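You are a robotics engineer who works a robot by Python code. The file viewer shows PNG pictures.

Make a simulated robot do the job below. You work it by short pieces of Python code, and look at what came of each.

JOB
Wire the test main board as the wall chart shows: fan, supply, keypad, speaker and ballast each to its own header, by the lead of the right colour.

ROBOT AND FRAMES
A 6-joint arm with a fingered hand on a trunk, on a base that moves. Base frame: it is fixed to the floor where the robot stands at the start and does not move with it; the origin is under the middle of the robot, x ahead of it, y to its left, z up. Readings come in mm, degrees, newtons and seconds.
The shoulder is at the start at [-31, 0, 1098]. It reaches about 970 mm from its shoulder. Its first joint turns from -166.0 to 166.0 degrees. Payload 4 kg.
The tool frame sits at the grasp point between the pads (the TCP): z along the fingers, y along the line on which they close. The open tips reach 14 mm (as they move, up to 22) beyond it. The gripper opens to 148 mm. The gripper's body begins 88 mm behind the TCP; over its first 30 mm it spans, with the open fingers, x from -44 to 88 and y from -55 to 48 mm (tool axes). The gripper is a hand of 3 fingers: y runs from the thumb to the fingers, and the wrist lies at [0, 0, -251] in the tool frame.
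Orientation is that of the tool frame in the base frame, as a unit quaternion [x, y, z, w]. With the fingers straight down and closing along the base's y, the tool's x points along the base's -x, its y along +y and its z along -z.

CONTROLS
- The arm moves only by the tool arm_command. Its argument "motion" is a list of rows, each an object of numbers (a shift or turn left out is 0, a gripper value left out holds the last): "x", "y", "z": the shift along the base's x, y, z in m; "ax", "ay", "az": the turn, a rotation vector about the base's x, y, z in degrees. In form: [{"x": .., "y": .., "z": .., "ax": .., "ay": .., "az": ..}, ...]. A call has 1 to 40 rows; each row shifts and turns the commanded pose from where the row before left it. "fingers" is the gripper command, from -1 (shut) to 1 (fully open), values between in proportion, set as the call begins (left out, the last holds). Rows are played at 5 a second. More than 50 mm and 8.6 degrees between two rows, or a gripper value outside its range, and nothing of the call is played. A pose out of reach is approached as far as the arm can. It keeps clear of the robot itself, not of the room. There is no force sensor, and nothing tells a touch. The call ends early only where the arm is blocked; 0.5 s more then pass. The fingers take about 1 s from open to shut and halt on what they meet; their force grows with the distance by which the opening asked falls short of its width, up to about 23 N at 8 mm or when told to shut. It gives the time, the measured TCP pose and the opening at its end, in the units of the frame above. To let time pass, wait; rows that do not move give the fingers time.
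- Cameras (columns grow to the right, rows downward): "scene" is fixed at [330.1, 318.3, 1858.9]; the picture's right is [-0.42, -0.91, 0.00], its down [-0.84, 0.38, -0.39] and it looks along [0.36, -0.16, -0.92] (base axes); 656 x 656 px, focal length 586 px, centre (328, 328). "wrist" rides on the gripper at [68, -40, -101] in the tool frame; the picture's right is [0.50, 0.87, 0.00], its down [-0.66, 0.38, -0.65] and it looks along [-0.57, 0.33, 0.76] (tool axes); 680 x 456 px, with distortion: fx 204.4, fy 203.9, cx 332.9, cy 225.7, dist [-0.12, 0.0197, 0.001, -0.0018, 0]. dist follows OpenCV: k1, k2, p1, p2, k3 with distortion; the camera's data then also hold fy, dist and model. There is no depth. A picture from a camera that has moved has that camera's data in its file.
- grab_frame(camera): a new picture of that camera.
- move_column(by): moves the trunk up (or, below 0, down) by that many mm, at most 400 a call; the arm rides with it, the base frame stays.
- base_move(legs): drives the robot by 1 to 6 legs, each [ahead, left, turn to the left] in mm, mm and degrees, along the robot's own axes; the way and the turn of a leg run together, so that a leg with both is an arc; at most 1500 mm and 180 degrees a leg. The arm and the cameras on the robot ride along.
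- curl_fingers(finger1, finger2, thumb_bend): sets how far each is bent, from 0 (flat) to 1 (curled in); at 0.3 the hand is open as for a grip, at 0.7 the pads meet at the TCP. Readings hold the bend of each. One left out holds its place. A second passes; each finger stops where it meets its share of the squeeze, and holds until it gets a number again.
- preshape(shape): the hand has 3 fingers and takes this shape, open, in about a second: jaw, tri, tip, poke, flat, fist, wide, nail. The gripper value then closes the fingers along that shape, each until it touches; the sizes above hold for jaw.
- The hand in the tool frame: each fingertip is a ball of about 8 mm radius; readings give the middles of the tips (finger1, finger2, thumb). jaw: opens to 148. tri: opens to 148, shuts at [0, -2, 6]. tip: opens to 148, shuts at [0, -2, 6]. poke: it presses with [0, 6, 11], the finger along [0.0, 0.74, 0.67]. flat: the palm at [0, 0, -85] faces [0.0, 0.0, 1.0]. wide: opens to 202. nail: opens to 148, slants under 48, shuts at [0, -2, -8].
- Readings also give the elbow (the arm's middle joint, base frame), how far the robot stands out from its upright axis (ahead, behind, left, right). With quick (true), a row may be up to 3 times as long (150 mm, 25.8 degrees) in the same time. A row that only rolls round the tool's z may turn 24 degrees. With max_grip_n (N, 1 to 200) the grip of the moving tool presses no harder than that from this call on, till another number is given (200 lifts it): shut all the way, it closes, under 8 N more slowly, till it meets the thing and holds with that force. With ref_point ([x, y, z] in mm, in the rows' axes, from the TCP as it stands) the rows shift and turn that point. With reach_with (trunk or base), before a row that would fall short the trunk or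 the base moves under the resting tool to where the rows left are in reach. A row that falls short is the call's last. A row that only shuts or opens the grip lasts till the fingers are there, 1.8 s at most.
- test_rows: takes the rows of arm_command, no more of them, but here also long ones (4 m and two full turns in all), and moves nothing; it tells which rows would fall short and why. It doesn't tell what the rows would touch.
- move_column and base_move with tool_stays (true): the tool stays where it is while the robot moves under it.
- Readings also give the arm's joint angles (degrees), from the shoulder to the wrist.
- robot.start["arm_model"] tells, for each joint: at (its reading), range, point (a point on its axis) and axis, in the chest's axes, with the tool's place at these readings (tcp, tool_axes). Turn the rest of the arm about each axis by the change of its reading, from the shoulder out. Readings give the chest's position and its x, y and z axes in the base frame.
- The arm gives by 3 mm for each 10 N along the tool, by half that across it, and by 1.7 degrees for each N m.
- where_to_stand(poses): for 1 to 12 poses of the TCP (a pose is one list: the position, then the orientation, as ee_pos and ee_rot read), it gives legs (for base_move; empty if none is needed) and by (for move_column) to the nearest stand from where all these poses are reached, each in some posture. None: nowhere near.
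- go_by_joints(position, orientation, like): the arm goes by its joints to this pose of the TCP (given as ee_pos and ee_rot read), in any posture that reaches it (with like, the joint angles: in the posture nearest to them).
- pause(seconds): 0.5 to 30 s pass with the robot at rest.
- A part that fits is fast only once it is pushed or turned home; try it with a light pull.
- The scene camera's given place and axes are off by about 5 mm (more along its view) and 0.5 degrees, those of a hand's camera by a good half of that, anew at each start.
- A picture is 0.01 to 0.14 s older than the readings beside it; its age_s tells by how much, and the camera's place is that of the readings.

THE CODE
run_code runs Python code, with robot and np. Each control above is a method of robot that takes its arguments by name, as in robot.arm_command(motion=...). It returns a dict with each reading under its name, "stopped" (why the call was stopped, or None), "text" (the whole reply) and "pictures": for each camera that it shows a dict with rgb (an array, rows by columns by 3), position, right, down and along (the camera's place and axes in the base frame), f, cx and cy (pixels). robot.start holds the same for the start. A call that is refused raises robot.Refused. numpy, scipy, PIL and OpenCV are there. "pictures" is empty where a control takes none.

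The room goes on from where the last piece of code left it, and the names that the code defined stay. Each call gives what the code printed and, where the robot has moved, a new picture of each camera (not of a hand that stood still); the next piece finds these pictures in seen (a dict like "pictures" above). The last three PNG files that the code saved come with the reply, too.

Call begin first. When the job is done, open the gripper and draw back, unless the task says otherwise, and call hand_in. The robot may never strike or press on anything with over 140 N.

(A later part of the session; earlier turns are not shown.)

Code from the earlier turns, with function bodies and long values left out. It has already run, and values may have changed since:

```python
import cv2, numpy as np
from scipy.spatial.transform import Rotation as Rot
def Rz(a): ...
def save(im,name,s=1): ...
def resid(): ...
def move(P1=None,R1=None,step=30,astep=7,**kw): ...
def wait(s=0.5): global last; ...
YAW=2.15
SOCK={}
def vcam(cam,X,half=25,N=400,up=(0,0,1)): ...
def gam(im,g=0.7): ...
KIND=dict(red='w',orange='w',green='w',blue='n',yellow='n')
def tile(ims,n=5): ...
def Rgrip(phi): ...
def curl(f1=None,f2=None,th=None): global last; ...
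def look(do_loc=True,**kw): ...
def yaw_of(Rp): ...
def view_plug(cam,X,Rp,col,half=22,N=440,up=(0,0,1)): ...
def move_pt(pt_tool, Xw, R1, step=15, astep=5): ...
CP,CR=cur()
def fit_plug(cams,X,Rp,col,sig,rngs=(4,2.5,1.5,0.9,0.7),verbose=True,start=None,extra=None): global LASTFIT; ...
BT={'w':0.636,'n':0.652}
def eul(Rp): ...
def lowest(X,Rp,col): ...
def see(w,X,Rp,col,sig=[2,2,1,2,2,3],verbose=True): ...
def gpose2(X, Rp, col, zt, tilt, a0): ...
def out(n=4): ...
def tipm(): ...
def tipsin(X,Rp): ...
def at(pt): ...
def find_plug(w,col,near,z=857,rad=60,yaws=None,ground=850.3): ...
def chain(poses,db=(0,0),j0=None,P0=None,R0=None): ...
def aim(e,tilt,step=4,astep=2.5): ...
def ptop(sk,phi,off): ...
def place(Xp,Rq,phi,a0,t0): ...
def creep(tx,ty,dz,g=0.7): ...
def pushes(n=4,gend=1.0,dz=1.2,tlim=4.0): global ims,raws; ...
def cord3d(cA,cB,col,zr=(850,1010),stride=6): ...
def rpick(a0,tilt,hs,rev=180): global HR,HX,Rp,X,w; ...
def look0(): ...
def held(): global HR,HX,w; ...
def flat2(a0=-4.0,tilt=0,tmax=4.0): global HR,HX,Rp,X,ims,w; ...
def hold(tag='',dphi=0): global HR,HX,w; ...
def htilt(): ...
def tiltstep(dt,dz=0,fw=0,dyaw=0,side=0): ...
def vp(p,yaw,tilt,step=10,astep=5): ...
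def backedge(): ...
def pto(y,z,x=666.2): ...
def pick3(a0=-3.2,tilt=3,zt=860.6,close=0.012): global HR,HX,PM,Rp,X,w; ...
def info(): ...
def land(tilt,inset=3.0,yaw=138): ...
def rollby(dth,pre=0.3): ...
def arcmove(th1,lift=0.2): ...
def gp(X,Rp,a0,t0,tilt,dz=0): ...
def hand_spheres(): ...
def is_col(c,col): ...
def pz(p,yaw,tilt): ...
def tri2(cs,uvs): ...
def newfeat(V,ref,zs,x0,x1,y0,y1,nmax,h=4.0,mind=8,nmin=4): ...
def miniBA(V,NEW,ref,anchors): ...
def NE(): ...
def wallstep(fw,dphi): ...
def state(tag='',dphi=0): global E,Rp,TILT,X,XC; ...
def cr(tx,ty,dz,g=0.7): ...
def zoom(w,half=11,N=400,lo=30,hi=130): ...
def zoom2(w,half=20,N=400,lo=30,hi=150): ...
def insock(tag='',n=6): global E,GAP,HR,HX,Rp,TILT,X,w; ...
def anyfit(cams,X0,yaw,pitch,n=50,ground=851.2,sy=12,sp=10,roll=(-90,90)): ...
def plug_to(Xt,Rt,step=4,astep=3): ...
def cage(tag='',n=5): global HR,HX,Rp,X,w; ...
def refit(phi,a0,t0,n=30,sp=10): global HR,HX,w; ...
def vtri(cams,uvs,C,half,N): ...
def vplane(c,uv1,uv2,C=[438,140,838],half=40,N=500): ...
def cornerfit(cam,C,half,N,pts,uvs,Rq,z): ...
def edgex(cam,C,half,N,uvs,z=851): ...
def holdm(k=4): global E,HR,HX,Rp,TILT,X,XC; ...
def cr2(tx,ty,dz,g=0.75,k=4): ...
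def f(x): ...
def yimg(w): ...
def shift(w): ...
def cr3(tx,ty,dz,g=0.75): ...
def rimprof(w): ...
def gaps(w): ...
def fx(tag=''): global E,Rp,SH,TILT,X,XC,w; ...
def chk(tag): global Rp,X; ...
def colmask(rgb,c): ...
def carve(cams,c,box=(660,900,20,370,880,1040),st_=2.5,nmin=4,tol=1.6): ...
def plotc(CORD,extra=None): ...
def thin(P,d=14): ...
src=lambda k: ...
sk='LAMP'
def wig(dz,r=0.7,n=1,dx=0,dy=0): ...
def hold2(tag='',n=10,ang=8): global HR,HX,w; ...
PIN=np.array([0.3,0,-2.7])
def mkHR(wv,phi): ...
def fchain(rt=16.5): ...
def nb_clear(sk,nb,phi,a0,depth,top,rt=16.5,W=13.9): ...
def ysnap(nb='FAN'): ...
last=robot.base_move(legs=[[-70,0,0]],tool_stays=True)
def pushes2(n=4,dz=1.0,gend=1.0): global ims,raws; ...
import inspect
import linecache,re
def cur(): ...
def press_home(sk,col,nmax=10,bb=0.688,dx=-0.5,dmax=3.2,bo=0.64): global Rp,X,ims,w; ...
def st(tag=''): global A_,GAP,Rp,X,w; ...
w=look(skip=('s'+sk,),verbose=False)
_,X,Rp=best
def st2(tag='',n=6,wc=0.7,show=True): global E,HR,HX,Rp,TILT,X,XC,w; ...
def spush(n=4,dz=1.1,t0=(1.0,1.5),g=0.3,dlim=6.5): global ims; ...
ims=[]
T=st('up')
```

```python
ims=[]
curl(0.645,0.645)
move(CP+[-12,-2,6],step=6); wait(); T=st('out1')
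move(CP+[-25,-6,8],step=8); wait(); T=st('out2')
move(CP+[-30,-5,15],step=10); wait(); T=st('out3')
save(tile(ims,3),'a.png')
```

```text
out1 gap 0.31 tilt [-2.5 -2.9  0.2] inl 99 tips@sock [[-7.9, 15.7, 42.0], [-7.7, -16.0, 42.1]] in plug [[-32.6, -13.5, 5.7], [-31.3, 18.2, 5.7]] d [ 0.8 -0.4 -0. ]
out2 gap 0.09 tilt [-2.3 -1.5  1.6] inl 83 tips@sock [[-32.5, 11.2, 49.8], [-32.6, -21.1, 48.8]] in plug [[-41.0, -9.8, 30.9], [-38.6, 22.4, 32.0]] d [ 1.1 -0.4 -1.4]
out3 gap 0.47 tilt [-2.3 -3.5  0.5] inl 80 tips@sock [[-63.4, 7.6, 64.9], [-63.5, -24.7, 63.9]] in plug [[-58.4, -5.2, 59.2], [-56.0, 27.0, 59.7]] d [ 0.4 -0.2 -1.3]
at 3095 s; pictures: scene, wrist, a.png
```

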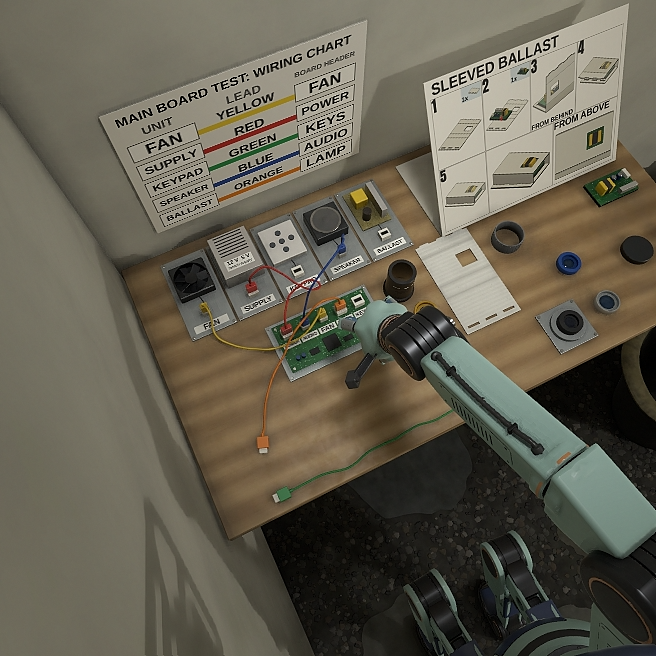

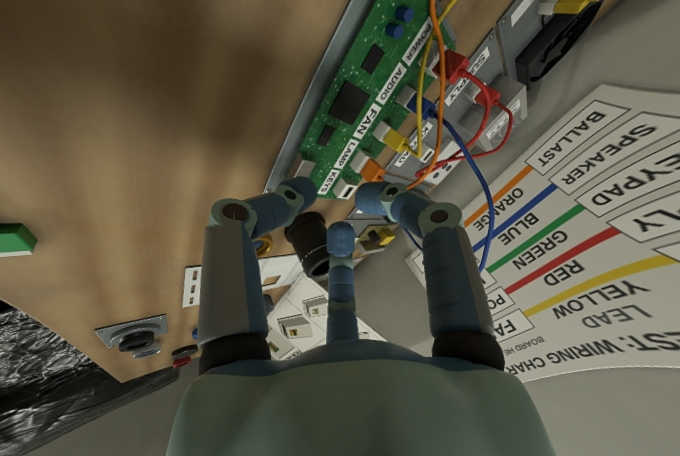

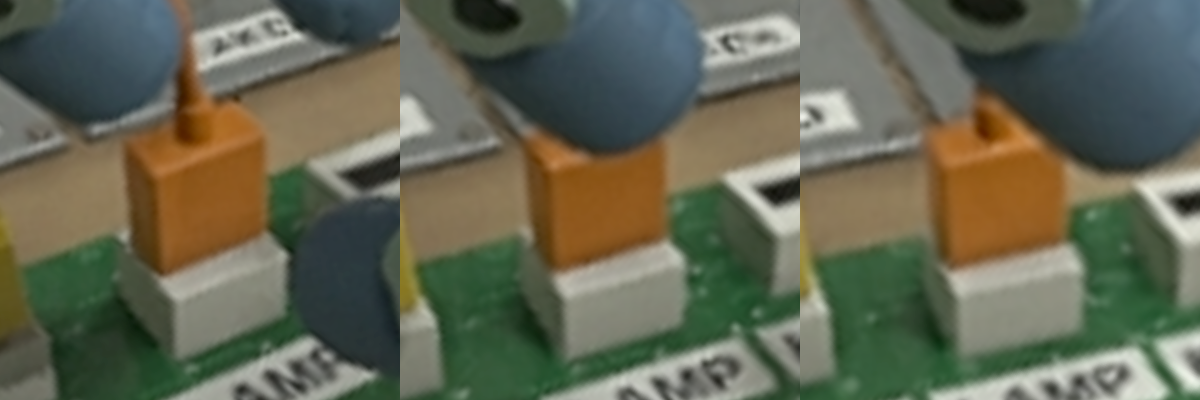

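```python
ks=sorted([k for k in linecache.cache if re.match(r'code\d+$',k)],key=lambda k:int(k[4:]))
hit=[k for k in ks if 'flat2(' in ''.join(linecache.cache[k][2])]; print(hit,ks[-1])
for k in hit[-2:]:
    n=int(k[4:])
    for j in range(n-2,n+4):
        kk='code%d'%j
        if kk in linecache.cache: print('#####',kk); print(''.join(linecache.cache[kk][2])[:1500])
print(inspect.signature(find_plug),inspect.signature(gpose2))
```

```text
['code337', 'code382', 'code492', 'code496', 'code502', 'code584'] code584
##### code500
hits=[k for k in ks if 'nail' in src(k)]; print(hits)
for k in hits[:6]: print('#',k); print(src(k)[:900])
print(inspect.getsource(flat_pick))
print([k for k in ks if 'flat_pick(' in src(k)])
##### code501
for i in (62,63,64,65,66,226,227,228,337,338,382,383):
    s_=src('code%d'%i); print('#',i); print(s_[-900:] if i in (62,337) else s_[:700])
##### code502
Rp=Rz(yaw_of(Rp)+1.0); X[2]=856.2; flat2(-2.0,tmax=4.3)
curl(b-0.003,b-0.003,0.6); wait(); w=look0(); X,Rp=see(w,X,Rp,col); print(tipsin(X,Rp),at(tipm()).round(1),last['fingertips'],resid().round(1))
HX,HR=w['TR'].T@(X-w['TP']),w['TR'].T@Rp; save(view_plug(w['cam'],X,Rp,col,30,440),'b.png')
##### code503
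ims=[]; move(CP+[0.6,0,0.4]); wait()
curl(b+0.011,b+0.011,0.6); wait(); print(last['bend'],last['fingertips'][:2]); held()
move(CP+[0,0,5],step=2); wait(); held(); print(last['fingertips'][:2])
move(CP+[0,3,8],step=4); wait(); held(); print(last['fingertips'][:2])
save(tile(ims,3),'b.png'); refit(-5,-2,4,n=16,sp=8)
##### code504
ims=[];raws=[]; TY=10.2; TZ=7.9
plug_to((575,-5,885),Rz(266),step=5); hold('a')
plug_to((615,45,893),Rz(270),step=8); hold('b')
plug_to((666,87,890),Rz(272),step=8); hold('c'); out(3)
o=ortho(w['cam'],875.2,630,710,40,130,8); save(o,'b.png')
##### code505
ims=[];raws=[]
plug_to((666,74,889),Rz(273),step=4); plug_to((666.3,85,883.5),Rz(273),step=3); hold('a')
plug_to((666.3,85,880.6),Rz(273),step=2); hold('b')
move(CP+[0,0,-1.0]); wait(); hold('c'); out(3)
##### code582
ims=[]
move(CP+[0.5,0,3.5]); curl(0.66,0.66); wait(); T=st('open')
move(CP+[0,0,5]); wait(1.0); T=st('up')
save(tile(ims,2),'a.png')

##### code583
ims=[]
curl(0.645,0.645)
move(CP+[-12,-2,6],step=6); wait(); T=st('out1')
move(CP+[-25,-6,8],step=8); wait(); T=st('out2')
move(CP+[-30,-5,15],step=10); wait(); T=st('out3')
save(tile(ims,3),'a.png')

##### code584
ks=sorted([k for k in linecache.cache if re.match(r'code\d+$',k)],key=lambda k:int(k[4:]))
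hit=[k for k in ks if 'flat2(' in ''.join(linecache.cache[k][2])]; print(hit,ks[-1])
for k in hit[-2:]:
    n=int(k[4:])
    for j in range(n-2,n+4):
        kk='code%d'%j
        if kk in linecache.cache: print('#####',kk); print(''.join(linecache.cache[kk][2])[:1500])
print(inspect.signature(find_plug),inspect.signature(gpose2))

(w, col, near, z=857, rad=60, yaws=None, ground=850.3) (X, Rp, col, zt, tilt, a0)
at 3095 s; pictures: none, as the robot has not moved
```

```python
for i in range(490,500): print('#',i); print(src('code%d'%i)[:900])
print(last['joint angles'],CP,last.get('chest'))
R0=Rz(268)
chain([('up',vp((600,60,960),215,-20)),('mid',vp((540,10,940),255,0)),('over',gpose2(np.array([480,-13,856.]),R0,'green',895,0,-2)),('down',gpose2(np.array([480,-13,856.]),R0,'green',860,0,-2)),('blk',gpose2(np.array([666,86,880.]),Rz(272),'green',884,0,-2))])
```

```text
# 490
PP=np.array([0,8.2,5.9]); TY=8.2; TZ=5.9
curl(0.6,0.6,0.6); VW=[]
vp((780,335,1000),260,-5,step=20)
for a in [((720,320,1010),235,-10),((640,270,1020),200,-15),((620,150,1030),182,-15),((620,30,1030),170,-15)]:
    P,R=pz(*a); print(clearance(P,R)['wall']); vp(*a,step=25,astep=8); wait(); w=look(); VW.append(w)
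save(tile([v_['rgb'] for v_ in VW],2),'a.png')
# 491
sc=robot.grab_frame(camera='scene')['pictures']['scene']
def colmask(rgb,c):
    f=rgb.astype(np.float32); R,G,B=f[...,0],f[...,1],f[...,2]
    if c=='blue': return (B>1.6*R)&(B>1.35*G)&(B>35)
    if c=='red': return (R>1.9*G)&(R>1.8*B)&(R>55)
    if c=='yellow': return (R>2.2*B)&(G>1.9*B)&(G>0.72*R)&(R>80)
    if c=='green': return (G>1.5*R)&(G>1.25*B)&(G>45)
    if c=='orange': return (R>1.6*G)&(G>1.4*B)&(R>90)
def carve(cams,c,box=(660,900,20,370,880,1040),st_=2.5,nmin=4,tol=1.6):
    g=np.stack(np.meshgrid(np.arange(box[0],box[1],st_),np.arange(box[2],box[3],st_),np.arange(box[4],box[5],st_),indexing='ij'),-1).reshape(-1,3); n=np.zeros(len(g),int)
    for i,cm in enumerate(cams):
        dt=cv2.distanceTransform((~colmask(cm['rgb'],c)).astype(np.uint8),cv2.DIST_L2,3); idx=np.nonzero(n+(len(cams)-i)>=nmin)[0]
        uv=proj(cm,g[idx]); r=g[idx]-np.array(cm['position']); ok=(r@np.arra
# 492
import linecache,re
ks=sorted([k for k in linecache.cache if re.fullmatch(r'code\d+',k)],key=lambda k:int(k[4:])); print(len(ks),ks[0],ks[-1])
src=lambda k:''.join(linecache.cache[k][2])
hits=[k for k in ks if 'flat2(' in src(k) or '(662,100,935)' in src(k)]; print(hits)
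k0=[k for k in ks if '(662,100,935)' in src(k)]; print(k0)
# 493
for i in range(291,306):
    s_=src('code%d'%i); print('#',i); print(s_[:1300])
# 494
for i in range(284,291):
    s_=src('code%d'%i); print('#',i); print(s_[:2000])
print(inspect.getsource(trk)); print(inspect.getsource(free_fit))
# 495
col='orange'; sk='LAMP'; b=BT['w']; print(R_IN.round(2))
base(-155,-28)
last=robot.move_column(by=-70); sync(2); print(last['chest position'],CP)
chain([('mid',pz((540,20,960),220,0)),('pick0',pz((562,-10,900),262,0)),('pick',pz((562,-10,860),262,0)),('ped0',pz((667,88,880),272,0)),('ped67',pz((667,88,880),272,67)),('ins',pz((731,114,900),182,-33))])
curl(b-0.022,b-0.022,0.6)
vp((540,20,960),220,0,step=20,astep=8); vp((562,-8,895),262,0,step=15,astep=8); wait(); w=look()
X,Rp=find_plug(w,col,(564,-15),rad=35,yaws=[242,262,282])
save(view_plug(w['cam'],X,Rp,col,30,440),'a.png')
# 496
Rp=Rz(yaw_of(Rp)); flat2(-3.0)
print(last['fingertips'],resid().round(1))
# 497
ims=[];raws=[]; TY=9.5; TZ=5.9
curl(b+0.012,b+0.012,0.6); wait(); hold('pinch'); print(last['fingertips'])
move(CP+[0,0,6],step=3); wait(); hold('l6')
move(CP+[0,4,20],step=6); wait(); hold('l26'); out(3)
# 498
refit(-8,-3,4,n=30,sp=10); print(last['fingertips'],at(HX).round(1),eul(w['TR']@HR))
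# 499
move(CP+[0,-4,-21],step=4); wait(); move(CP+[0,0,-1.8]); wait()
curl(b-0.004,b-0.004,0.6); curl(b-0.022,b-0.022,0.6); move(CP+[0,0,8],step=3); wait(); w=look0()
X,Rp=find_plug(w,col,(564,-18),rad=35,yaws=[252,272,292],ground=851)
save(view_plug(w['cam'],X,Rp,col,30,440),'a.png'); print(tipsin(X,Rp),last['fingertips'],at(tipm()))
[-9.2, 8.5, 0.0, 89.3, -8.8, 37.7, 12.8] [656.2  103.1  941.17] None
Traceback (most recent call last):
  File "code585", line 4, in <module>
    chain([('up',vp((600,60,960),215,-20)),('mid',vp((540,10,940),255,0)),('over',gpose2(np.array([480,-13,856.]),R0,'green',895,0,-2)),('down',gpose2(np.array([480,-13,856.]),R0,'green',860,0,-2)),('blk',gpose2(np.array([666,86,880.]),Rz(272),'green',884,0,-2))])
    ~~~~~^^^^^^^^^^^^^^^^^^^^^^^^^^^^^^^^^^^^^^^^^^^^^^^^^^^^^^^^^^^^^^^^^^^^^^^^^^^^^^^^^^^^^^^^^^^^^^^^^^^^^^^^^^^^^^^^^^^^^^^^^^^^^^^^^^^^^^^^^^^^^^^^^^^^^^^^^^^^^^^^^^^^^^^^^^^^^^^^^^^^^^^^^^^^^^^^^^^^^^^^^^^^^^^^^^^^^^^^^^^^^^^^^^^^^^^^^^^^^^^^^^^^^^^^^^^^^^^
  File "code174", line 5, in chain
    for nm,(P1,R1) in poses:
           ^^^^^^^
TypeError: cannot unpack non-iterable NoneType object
at 3099 s; pictures: scene, wrist
```

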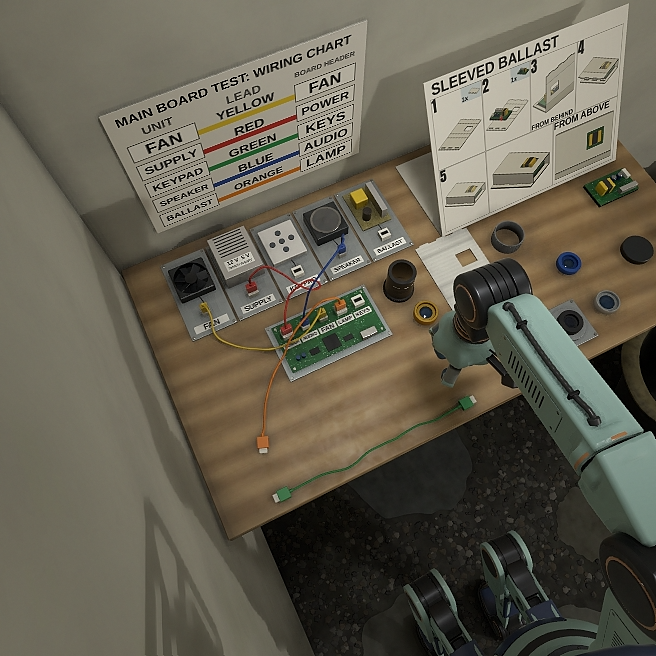

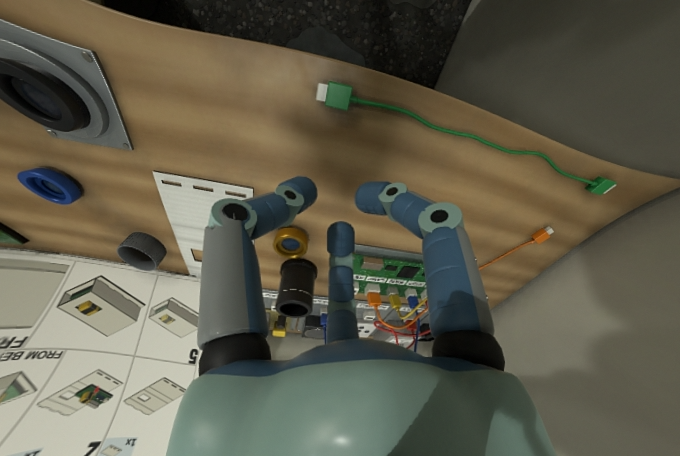

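```python
col='green'; sk='KEYS'; b=BT[KIND[col]]; print(KIND,b)
chain([('over',pz((481,-8,895),268,0)),('down',pz((481,-11,860),268,0)),('ped0',pz((667,88,884),272,0)),('ped58',pz((667,88,880),272,58))])
curl(b-0.022,b-0.022,0.6)
vp((483,-6,897),266,0,step=15,astep=8); wait(); w=look0()
X,Rp=find_plug(w,col,(480,-13),rad=35,yaws=[248,268,288],ground=851)
save(view_plug(w['cam'],X,Rp,col,30,440),'a.png'); print(X,eul(Rp),last['joint angles'])
```

```text
{'red': 'w', 'orange': 'w', 'green': 'w', 'blue': 'n', 'yellow': 'n'} 0.636
over           [  6.   1.   0. 100.   2.  65. -94.] e0.0 ring 122
down           [  6.   3.   0. 104.   2.  60. -94.] e0.0 ring 107
ped0           [ -5.  34.   0.  48.  -1.  85. -86.] e0.0 tube 34
ped58          [-25.  51.   0.  37. -59. 104. -68.] e0.0 tube 64
multi [480.  -11.6 855.9] [-86.9  -0.    5.3] (109, 117) lowest 850.3
[480.   -11.65 855.95] [-86.9  -0.    5.3] [6.0, 1.2, 0.0, 99.6, 1.7, 65.7, -91.9]
at 3102 s; pictures: scene, wrist, a.png
```

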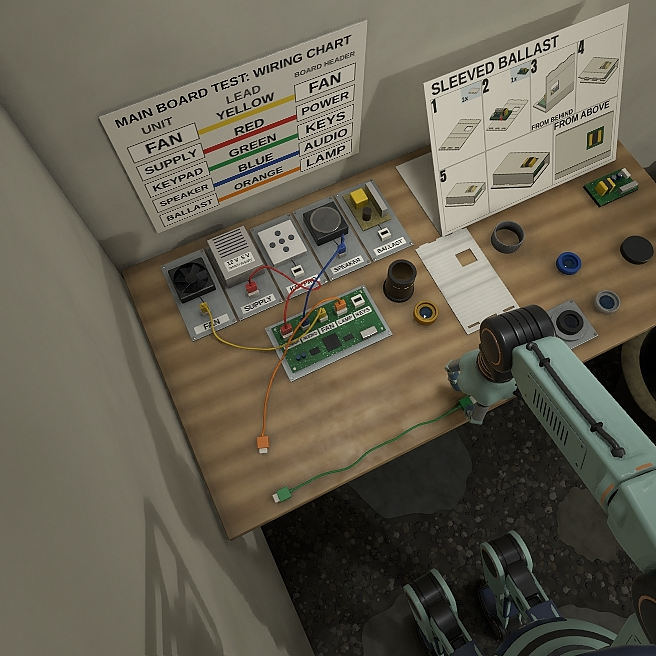

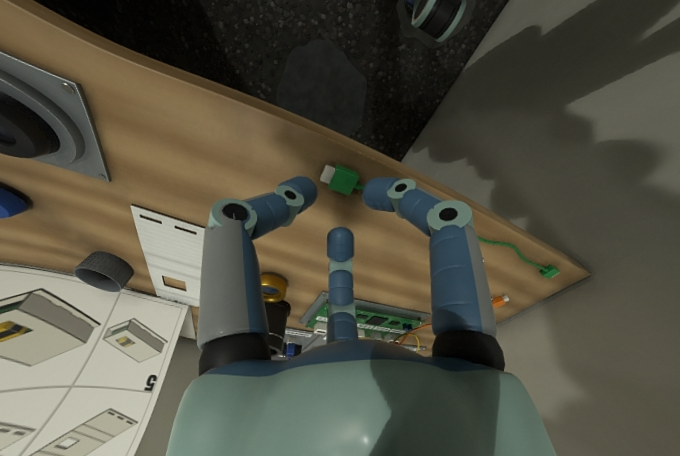

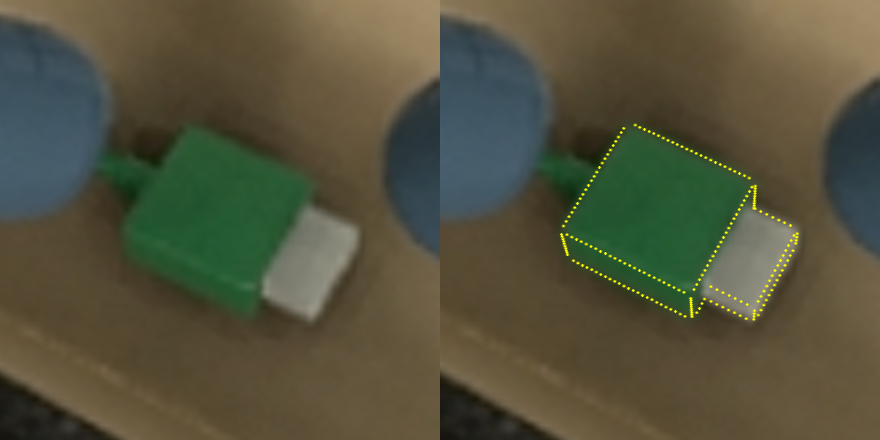

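```python
Rp=Rz(yaw_of(Rp)); X[2]=856.2; flat2(-2.0,tmax=4.3)
curl(b-0.003,b-0.003,0.6); wait(); w=look0(); X,Rp=see(w,X,Rp,col); print(tipsin(X,Rp),at(tipm()).round(1),last['fingertips'],resid().round(1))
HX,HR=w['TR'].T@(X-w['TP']),w['TR'].T@Rp; save(view_plug(w['cam'],X,Rp,col,30,440),'b.png')
```

```text
see [479.7 -13.3 855.9] [-87.2  -1.1  -0.3] 89 101
    [[-5.0, -21.7, 16.7], [-5.3, 21.4, 16.7]] [ 0.7 -0.8 -0.9]
  see [479.7 -13.3 855.5] [-87.2  -1.5  -0.4] 90 94
    [[-3.4, -22.0, 9.0], [-3.7, 21.1, 9.1]] [ 1.  -1.2 -0.2]
  see [480.3 -13.2 855.6] [-87.4  -1.5  -0.4] 80 108
    [[-2.5, -20.5, 6.3], [-2.5, 19.3, 5.7]] [[19.8, 11.9, 5.9], [-20.0, 11.7, 6.8]]
  see [479.2 -13.8 855.9] [-87.7  -2.    0.6] 87 95
    [[-2.9, -19.0, 5.4], [-3.1, 20.8, 4.2]] [[19.8, 11.9, 5.9], [-20.0, 11.7, 6.8]] [ 0.3 -0.3 -0.1]
  see [480.1 -13.2 855.7] [-87.7  -1.8  -0.6] 84 103
    [[-2.4, -20.5, 4.3], [-2.6, 19.3, 3.8]] [[19.8, 11.9, 5.9], [-20.0, 11.7, 6.8]] [-0.1 -0.5 -1.4]
  see [479.4 -13.4 855.8] [-87.4  -1.9  -0.4] 69 77
[[-0.5, -17.8, 5.0], [-2.9, 17.8, 3.6]] [479.3 -11.5 860.1] [[17.8, 9.8, 5.1], [-17.7, 12.0, 6.9], [0.3, -26.2, 5.6]] [-0.1 -0.5 -1.4  0.1 -0.1  0. ]
at 3112 s; pictures: scene, wrist, b.png
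```

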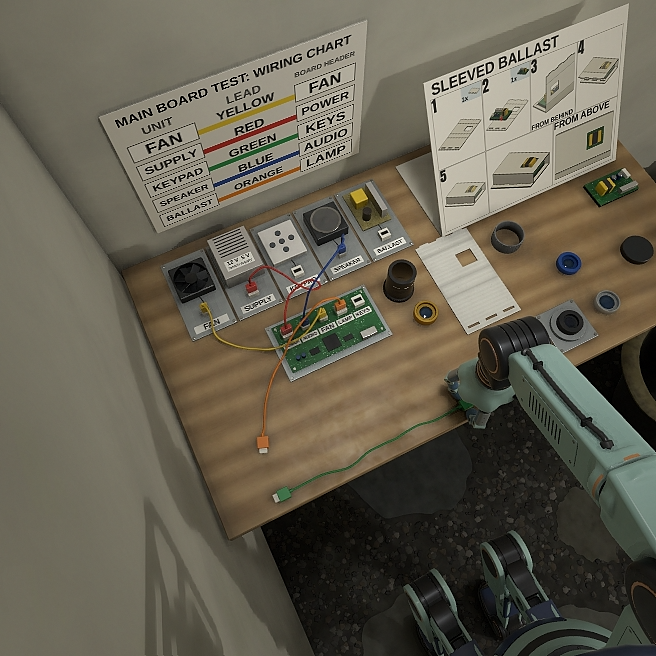

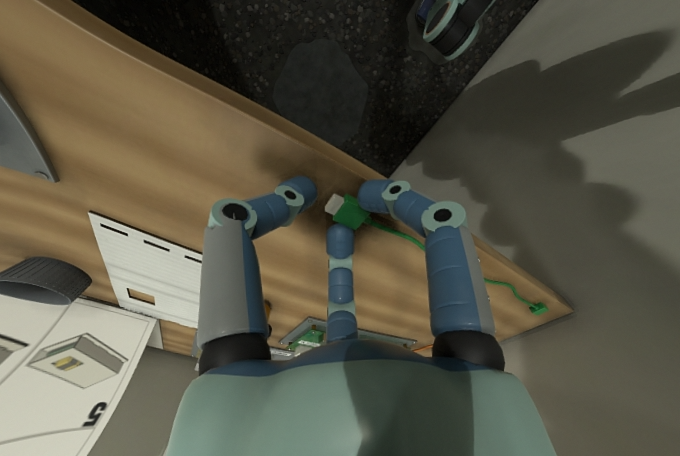

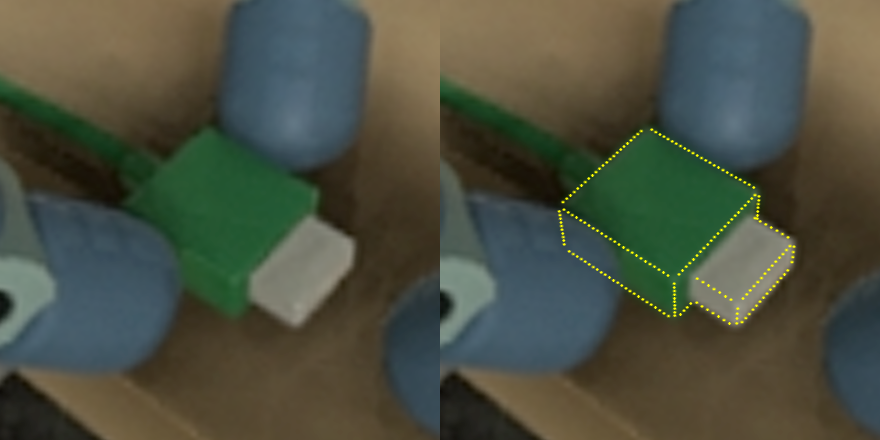

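```python
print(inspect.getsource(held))
ims=[]
curl(b+0.011,b+0.011,0.6); wait(); print(last['bend'],last['fingertips'][:2]); held()
move(CP+[0,0,5],step=2); wait(); held(); print(last['fingertips'][:2])
move(CP+[2,2,8],step=4); wait(); held(); print(last['fingertips'][:2])
save(tile(ims,3),'b.png')
```

```text
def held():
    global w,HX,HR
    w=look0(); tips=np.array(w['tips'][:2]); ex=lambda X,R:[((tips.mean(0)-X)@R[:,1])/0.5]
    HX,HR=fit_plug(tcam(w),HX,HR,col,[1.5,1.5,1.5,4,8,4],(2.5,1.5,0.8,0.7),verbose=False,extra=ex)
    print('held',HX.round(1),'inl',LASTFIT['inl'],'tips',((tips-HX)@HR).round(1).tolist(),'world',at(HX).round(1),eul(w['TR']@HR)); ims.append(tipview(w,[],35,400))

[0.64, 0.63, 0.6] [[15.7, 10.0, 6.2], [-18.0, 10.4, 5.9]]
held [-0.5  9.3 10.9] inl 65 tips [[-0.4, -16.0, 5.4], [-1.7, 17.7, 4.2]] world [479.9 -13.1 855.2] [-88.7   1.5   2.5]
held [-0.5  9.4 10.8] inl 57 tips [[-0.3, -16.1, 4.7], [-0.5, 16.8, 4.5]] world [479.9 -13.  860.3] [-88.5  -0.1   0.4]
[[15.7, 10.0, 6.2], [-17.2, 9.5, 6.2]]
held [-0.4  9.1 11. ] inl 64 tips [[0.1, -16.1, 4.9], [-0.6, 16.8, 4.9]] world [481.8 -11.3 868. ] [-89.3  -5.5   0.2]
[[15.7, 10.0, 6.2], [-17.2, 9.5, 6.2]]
at 3116 s; pictures: scene, wrist, b.png
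```

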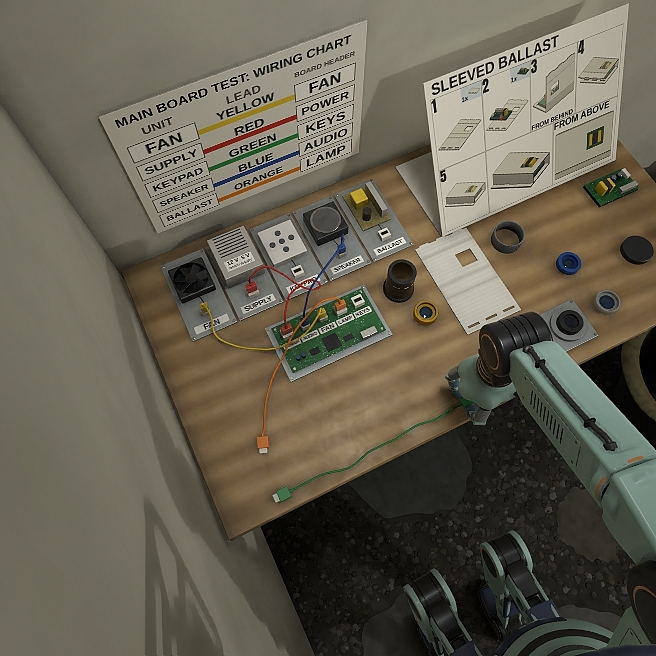

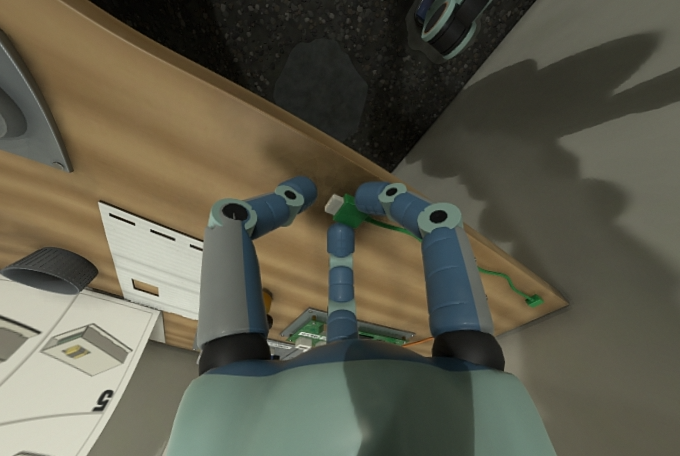

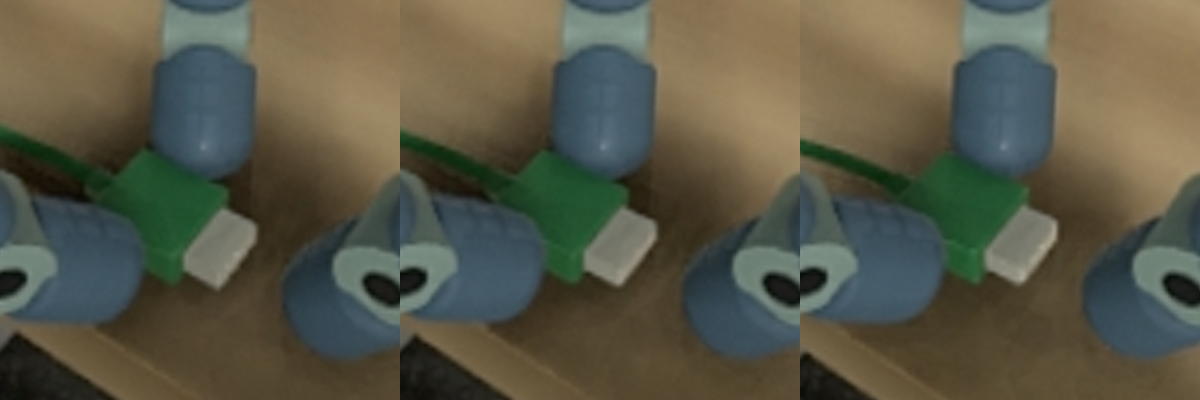

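```python
ims=[];raws=[]
def plug_to0(Xt,Rt,step=4,astep=3):
    R1=Rt@(w['TR']@HR).T@CR; move_pt(HX,CP+CR@HX+(np.array(Xt,float)-at(HX)),R1,step=step,astep=astep); wait()
Rl=lambda yaw,p: Rz(yaw)@Rot.from_rotvec([0,p,0],degrees=True).as_matrix()
plug_to((520,-3,872),Rl(274,-5),step=5); held()
plug_to((570,14,878),Rl(278,-7),step=6); held()
plug_to((615,42,890),Rl(280,-8),step=6); held()
save(tile(ims,3),'b.png'); print(last['fingertips'])
```

```text
held [-0.   9.1 10.8] inl 68 tips [[-0.4, -16.0, 3.8], [-0.0, 16.9, 5.6]] world [519.7  -3.1 872.2] [-84.1  -5.5  -3.3]
held [-0.2  9.1 11.3] inl 69 tips [[-0.9, -16.1, 4.2], [0.6, 16.7, 6.2]] world [570.1  14.  877.5] [-80.   -7.1  -0.7]
held [-0.1  8.8 10.9] inl 68 tips [[-0.7, -16.1, 3.7], [-1.4, 16.1, 5.5]] world [614.9  41.7 890.4] [-81.  -11.3  -0.4]
[[15.7, 10.0, 6.2], [-16.5, 11.2, 6.9], [0.3, -26.2, 5.6]]
at 3124 s; pictures: scene, wrist, b.png
```

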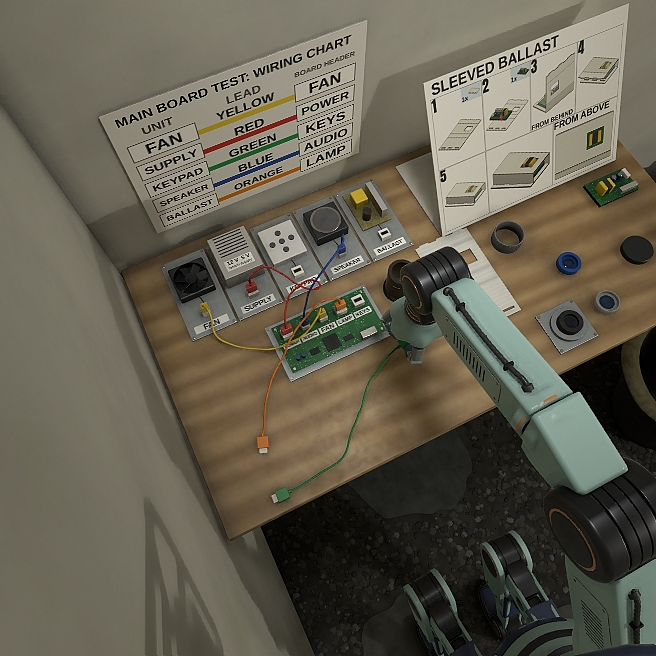

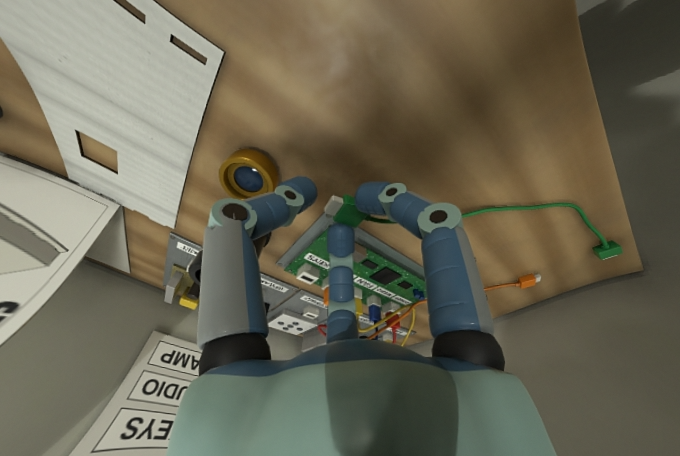

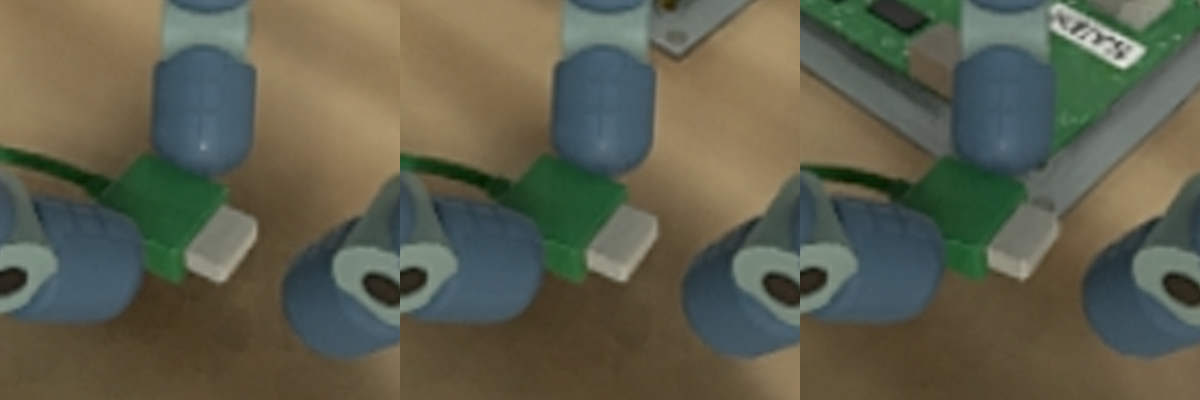

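```python
ims=[];raws=[]; PIN[:]=(tipm()-HX)@HR
plug_to((645,62,891),Rl(278,-8),step=5)
w=look(verbose=False); plug_to((674,74,890),Rl(276,-6),step=4); hold2('a',n=4,ang=3)
plug_to((666.3,85,884),Rl(274,-2),step=3); hold2('b',n=4,ang=3)
out(2); print(last['fingertips'])
```

```text
a phi -15.6 w [-1.    0.01  0.02] tips [[-1.1, -15.3, 4.3], [-2.0, 16.9, 4.3]] inl 48 X [672.5  73.  891.4] [-84.7 -12.4   3.3] [[15.7, 10.0, 6.2], [-16.5, 11.2, 6.9]] d [ 0.5 -2.7  0.4]
b phi -22.2 w [-1.   -0.06  0.02] tips [[-1.4, -15.9, 4.6], [-2.5, 16.2, 6.2]] inl 19 X [665.1  83.4 883.8] [-90.1  -8.6  -0.9] [[16.7, 9.9, 6.4], [-15.5, 9.4, 5.9]] d [-0.2 -2.2  0.9]
[[16.7, 9.9, 6.4], [-15.5, 9.4, 5.9], [0.3, -26.2, 5.6]]
at 3131 s; pictures: scene, wrist, a.png
```

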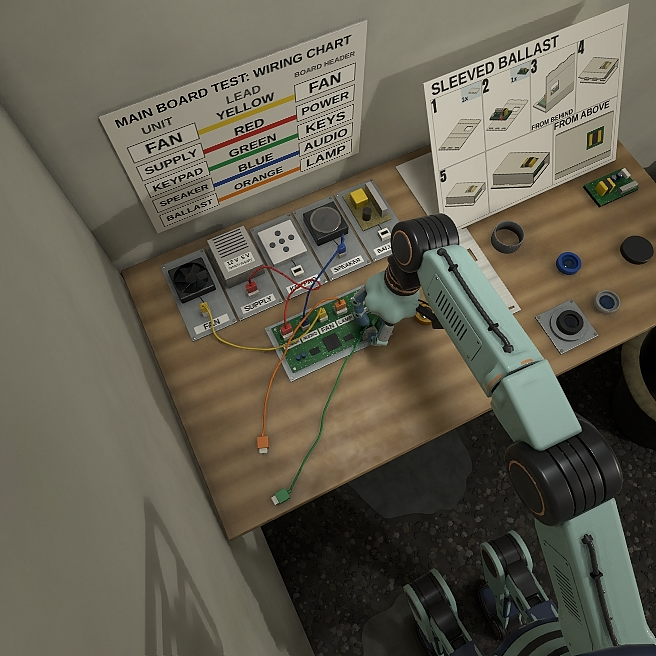

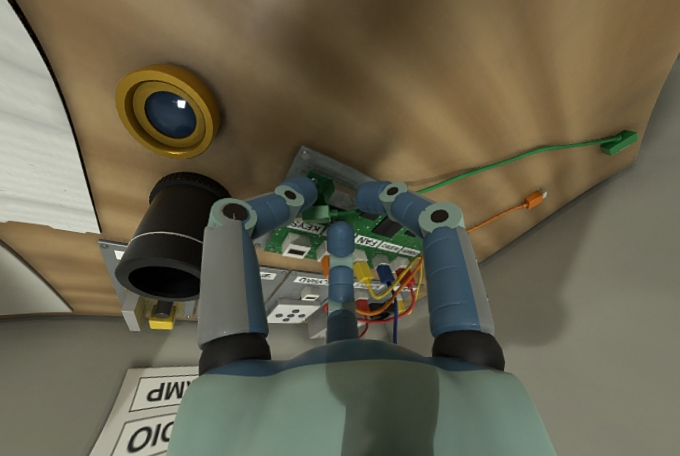

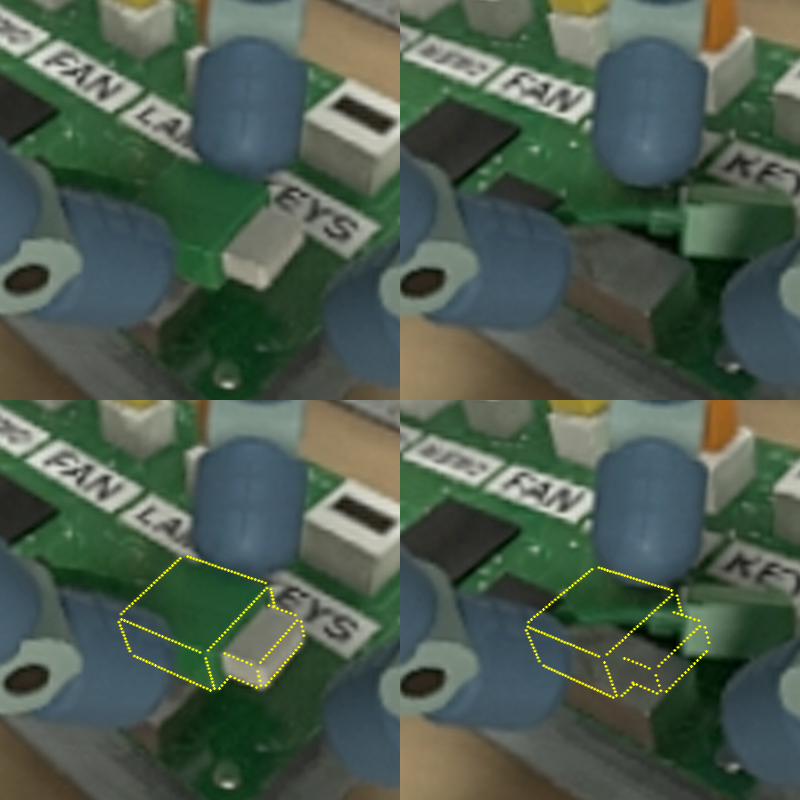

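```python
curl(b-0.022,b-0.022,0.6)
move(CP+[0,0,22],step=6); wait(); wA=look(verbose=False)
vp((668,75,915),250,10,step=8,astep=5); wait(); wB=look(verbose=False)
C=np.array([682,66,870.])
save(np.hstack([gam(vcam(c_['cam'],C,35,600)['rgb'],0.7) for c_ in (wA,wB)]),'a.png'); print(wA['cam']['position'],wB['cam']['position'])
```

```text
[ 600.13    2.89 1002.25] [ 592.82   67.15 1033.14]
at 3136 s; pictures: scene, wrist, a.png
```

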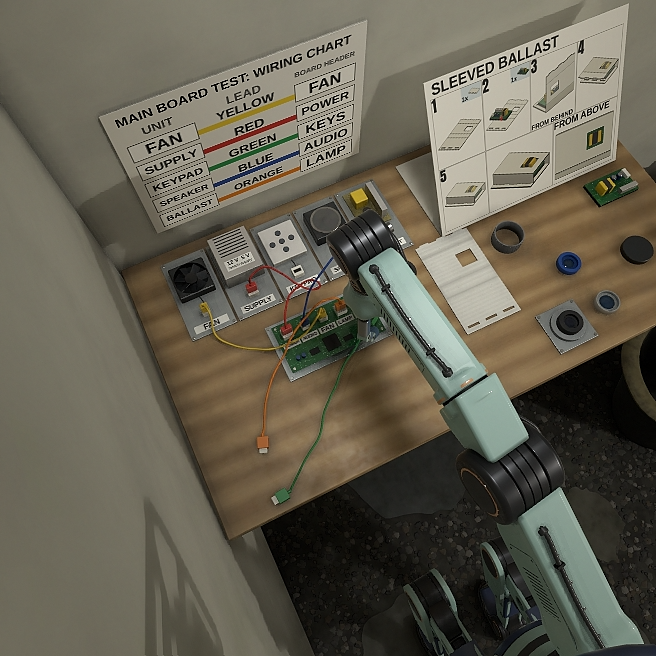

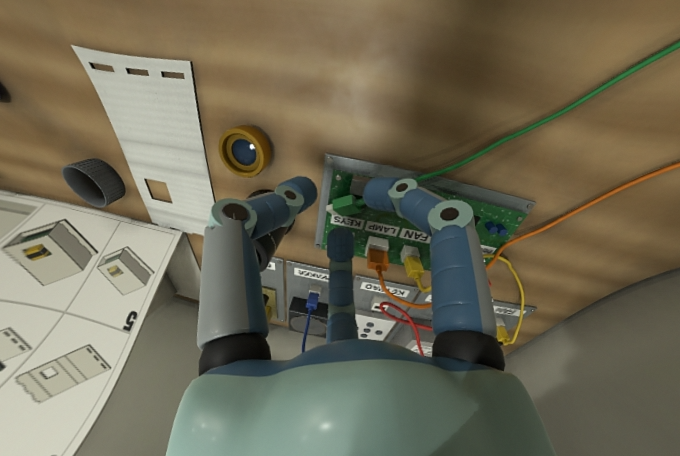

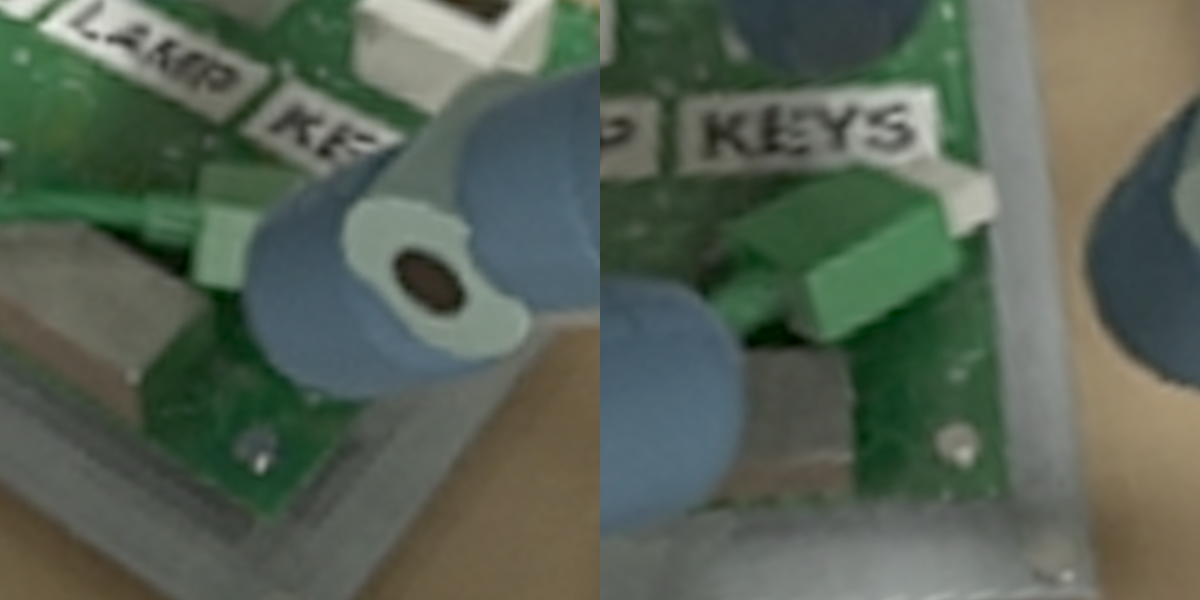

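```python
vp((672,85,918),285,20,step=8,astep=6); wait(); wC=look(verbose=False)
cams=[wA['cam'],wB['cam'],wC['cam']]
res_=[]
for yaw in (290,310):
  for p in (5,22):
    for r in (-60,-35,35,60):
        R1=Rot.from_euler('ZYX',[yaw,p,r],degrees=True).as_matrix()
        X2,R2=fit_plug(cams[1:],np.array([686,71,873.]),R1,col,[6,6,5,20,15,15],rngs=(5,3,2,1.2,0.8),verbose=False); res_.append((LASTFIT['inl'],X2,R2))
res_.sort(key=lambda r:-r[0])
for r in res_[:5]: print(r[0],r[1].round(1),eul(r[2]),lowest(r[1],r[2],col).round(1))
_,X,Rp=res_[0]
save(np.vstack([view_plug(c_,X,Rp,col,32,420) for c_ in cams]),'a.png')
```

```text
171 [687.5  72.7 873. ] [-54.5   6.5 -32.6] 862.8
170 [687.4  72.7 873.2] [-54.3   6.9 -32.3] 862.9
170 [687.5  72.7 873.1] [-54.3   6.8 -32.3] 862.9
169 [687.5  72.7 873.1] [-54.4   6.8 -32.3] 862.9
169 [687.4  72.7 873.2] [-54.3   7.  -32.2] 862.9
at 3138 s; pictures: scene, wrist, a.png
```

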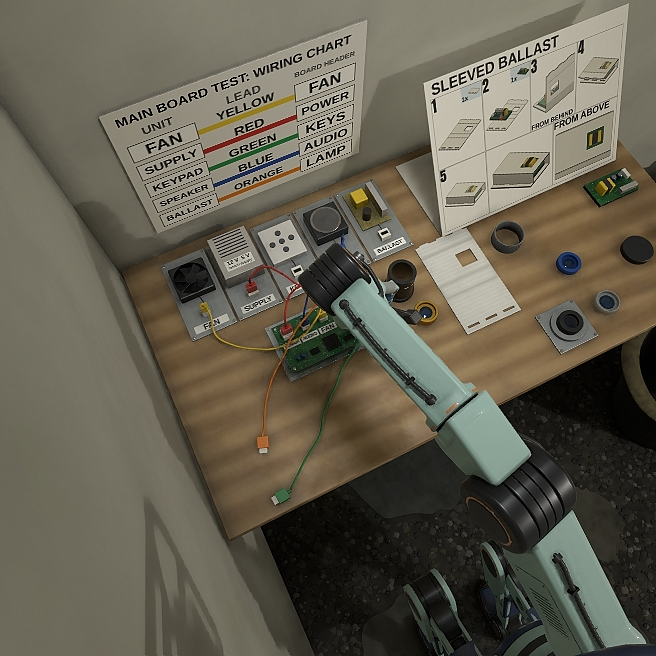

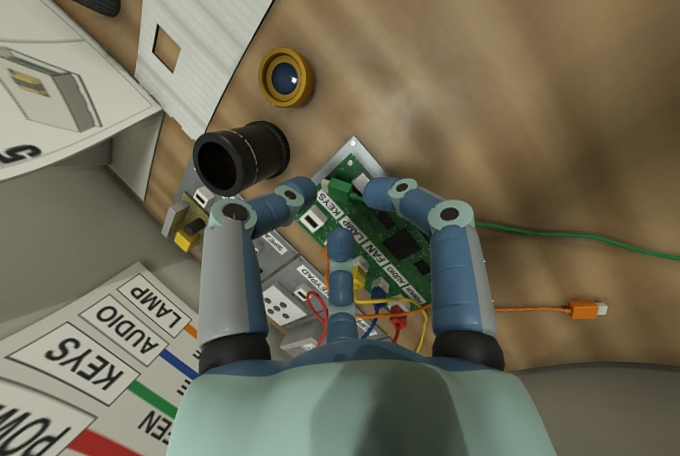

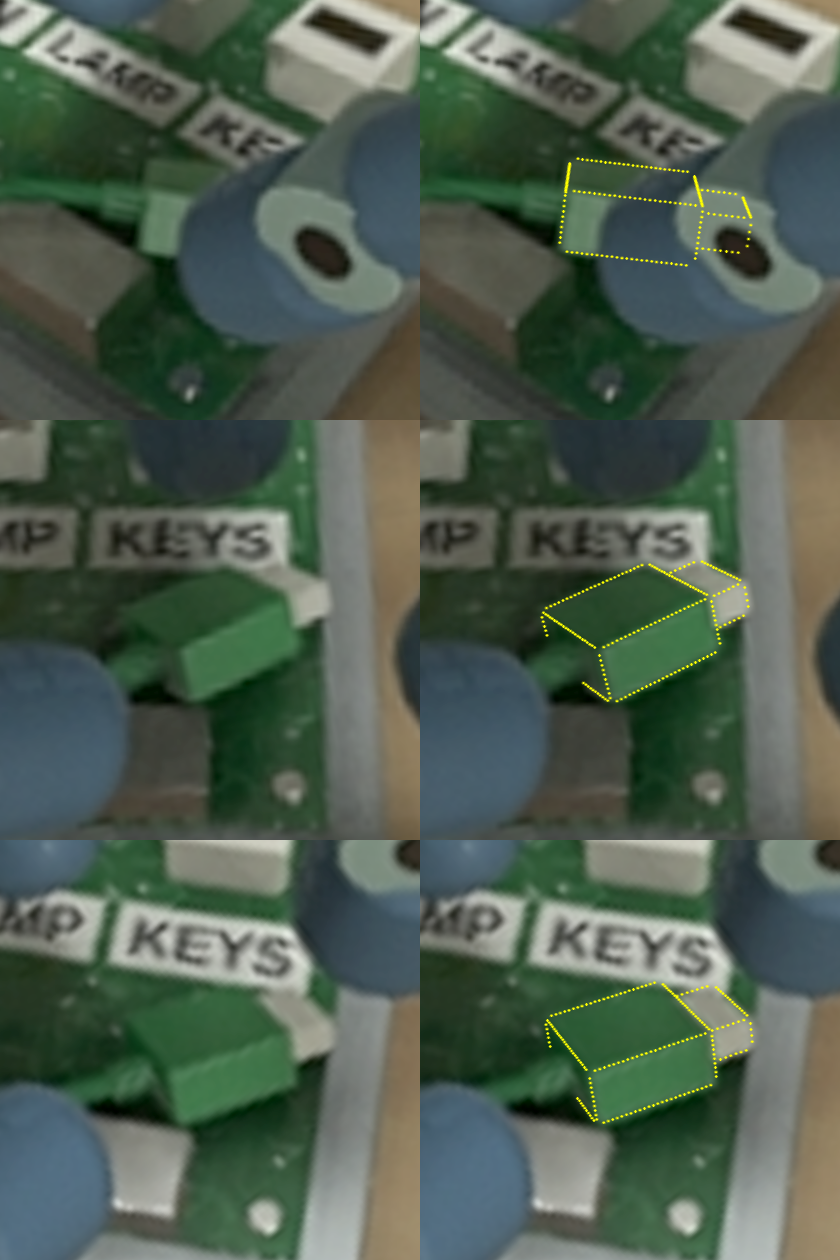

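```python
def boxd(Q,c,h,yaw=YAW):
    L=(Q[:,:3]-c)@Rz(yaw); return np.linalg.norm(np.maximum(np.abs(L)-h,0),axis=1)-Q[:,3]
def fclear(pin,R,rt):
    S=fchain(rt).copy(); mid=np.array([0,S[0,1],S[0,2]]); o=[]
    ref=fchain(19.0)[0]; ref=np.array([0,ref[1],ref[2]])
    for sg in (1,-1):
        S2=S.copy(); S2[:,0]*=sg; Q=np.c_[(S2[:,:3]-ref)@R.T+pin,S2[:,3]]
        o+= [boxd(Q,[666.35,86.35,868.8],[6.35,15.35,6.4]).min(),(Q[:,2]-Q[:,3]).min()-862.4,Q[0,:3]]
    return o
print(fchain(19.0)[0],fchain(16.5)[0],fchain(21.5)[0])
XG,RG=X.copy(),Rp.copy()
for phi in (10,35,52):
  for dr in (12,18):
    for a0 in (-2,1):
      for t0 in (2.0,):
        Rq=RG@Rot.from_rotvec([dr,0,0],degrees=True).as_matrix(); R=Rq@Rgrip(phi).T; pin=XG+RG@[a0,0,t0]
        o1=fclear(pin,R,21.5); o2=fclear(pin,R,19.0)
        print(phi,dr,a0,t0,'open blk %.1f pcb %.1f|%.1f %.1f'%(o1[0],o1[1],o1[3],o1[4]),' closed blk %.1f pcb %.1f|%.1f %.1f'%(o2[0],o2[1],o2[3],o2[4]),((o2[2]-XG)@RG).round(1),((o2[5]-XG)@RG).round(1))
```

```text
[16.45  8.5   6.    8.5 ] [14.29  7.25  6.    8.5 ] [18.62  9.75  6.    8.5 ]
10 12 -2 2.0 open blk 0.3 pcb 10.5|19.1 -2.6  closed blk -0.2 pcb 9.8|18.2 -1.8 [ -2.  -16.1  -1.4] [-2.  16.1  5.4]
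10 12 1 2.0 open blk 2.0 pcb 10.1|20.7 -2.9  closed blk 2.0 pcb 9.4|19.8 -2.1 [  1.  -16.1  -1.4] [ 1.  16.1  5.4]
10 18 -2 2.0 open blk -0.8 pcb 8.6|19.7 -0.7  closed blk -1.2 pcb 8.1|18.7 -0.1 [ -2.  -15.6  -3.1] [-2.  15.6  7.1]
10 18 1 2.0 open blk 1.2 pcb 8.3|21.3 -1.1  closed blk 1.2 pcb 7.8|20.3 -0.5 [  1.  -15.6  -3.1] [ 1.  15.6  7.1]
35 12 -2 2.0 open blk 0.1 pcb 10.0|19.0 -3.1  closed blk -0.2 pcb 9.8|18.2 -1.8 [ -2.  -16.1  -1.4] [-2.  16.1  5.4]
35 12 1 2.0 open blk 1.9 pcb 9.6|20.6 -3.4  closed blk 1.8 pcb 9.4|19.8 -2.1 [  1.  -16.1  -1.4] [ 1.  16.1  5.4]
35 18 -2 2.0 open blk -0.9 pcb 8.1|19.7 -1.3  closed blk -1.2 pcb 8.1|18.7 -0.1 [ -2.  -15.6  -3.1] [-2.  15.6  7.1]
35 18 1 2.0 open blk 1.1 pcb 7.8|21.3 -1.6  closed blk 0.8 pcb 7.8|20.3 -0.5 [  1.  -15.6  -3.1] [ 1.  15.6  7.1]
52 12 -2 2.0 open blk 0.1 pcb 9.7|19.0 -6.7  closed blk -0.2 pcb 9.8|18.2 -5.1 [ -2.  -16.1  -1.4] [-2.  16.1  5.4]
52 12 1 2.0 open blk 1.8 pcb 9.3|20.7 -7.0  closed blk 1.4 pcb 9.4|19.8 -5.5 [  1.  -16.1  -1.4] [ 1.  16.1  5.4]
52 18 -2 2.0 open blk -1.2 pcb 7.8|19.7 -3.4  closed blk -1.4 pcb 8.1|18.7 -2.0 [ -2.  -15.6  -3.1] [-2.  15.6  7.1]
52 18 1 2.0 open blk 0.3 pcb 7.5|21.4 -3.8  closed blk 0.1 pcb 7.8|20.3 -2.3 [  1.  -15.6  -3.1] [ 1.  15.6  7.1]
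at 3138 s; pictures: none, as the robot has not moved
```

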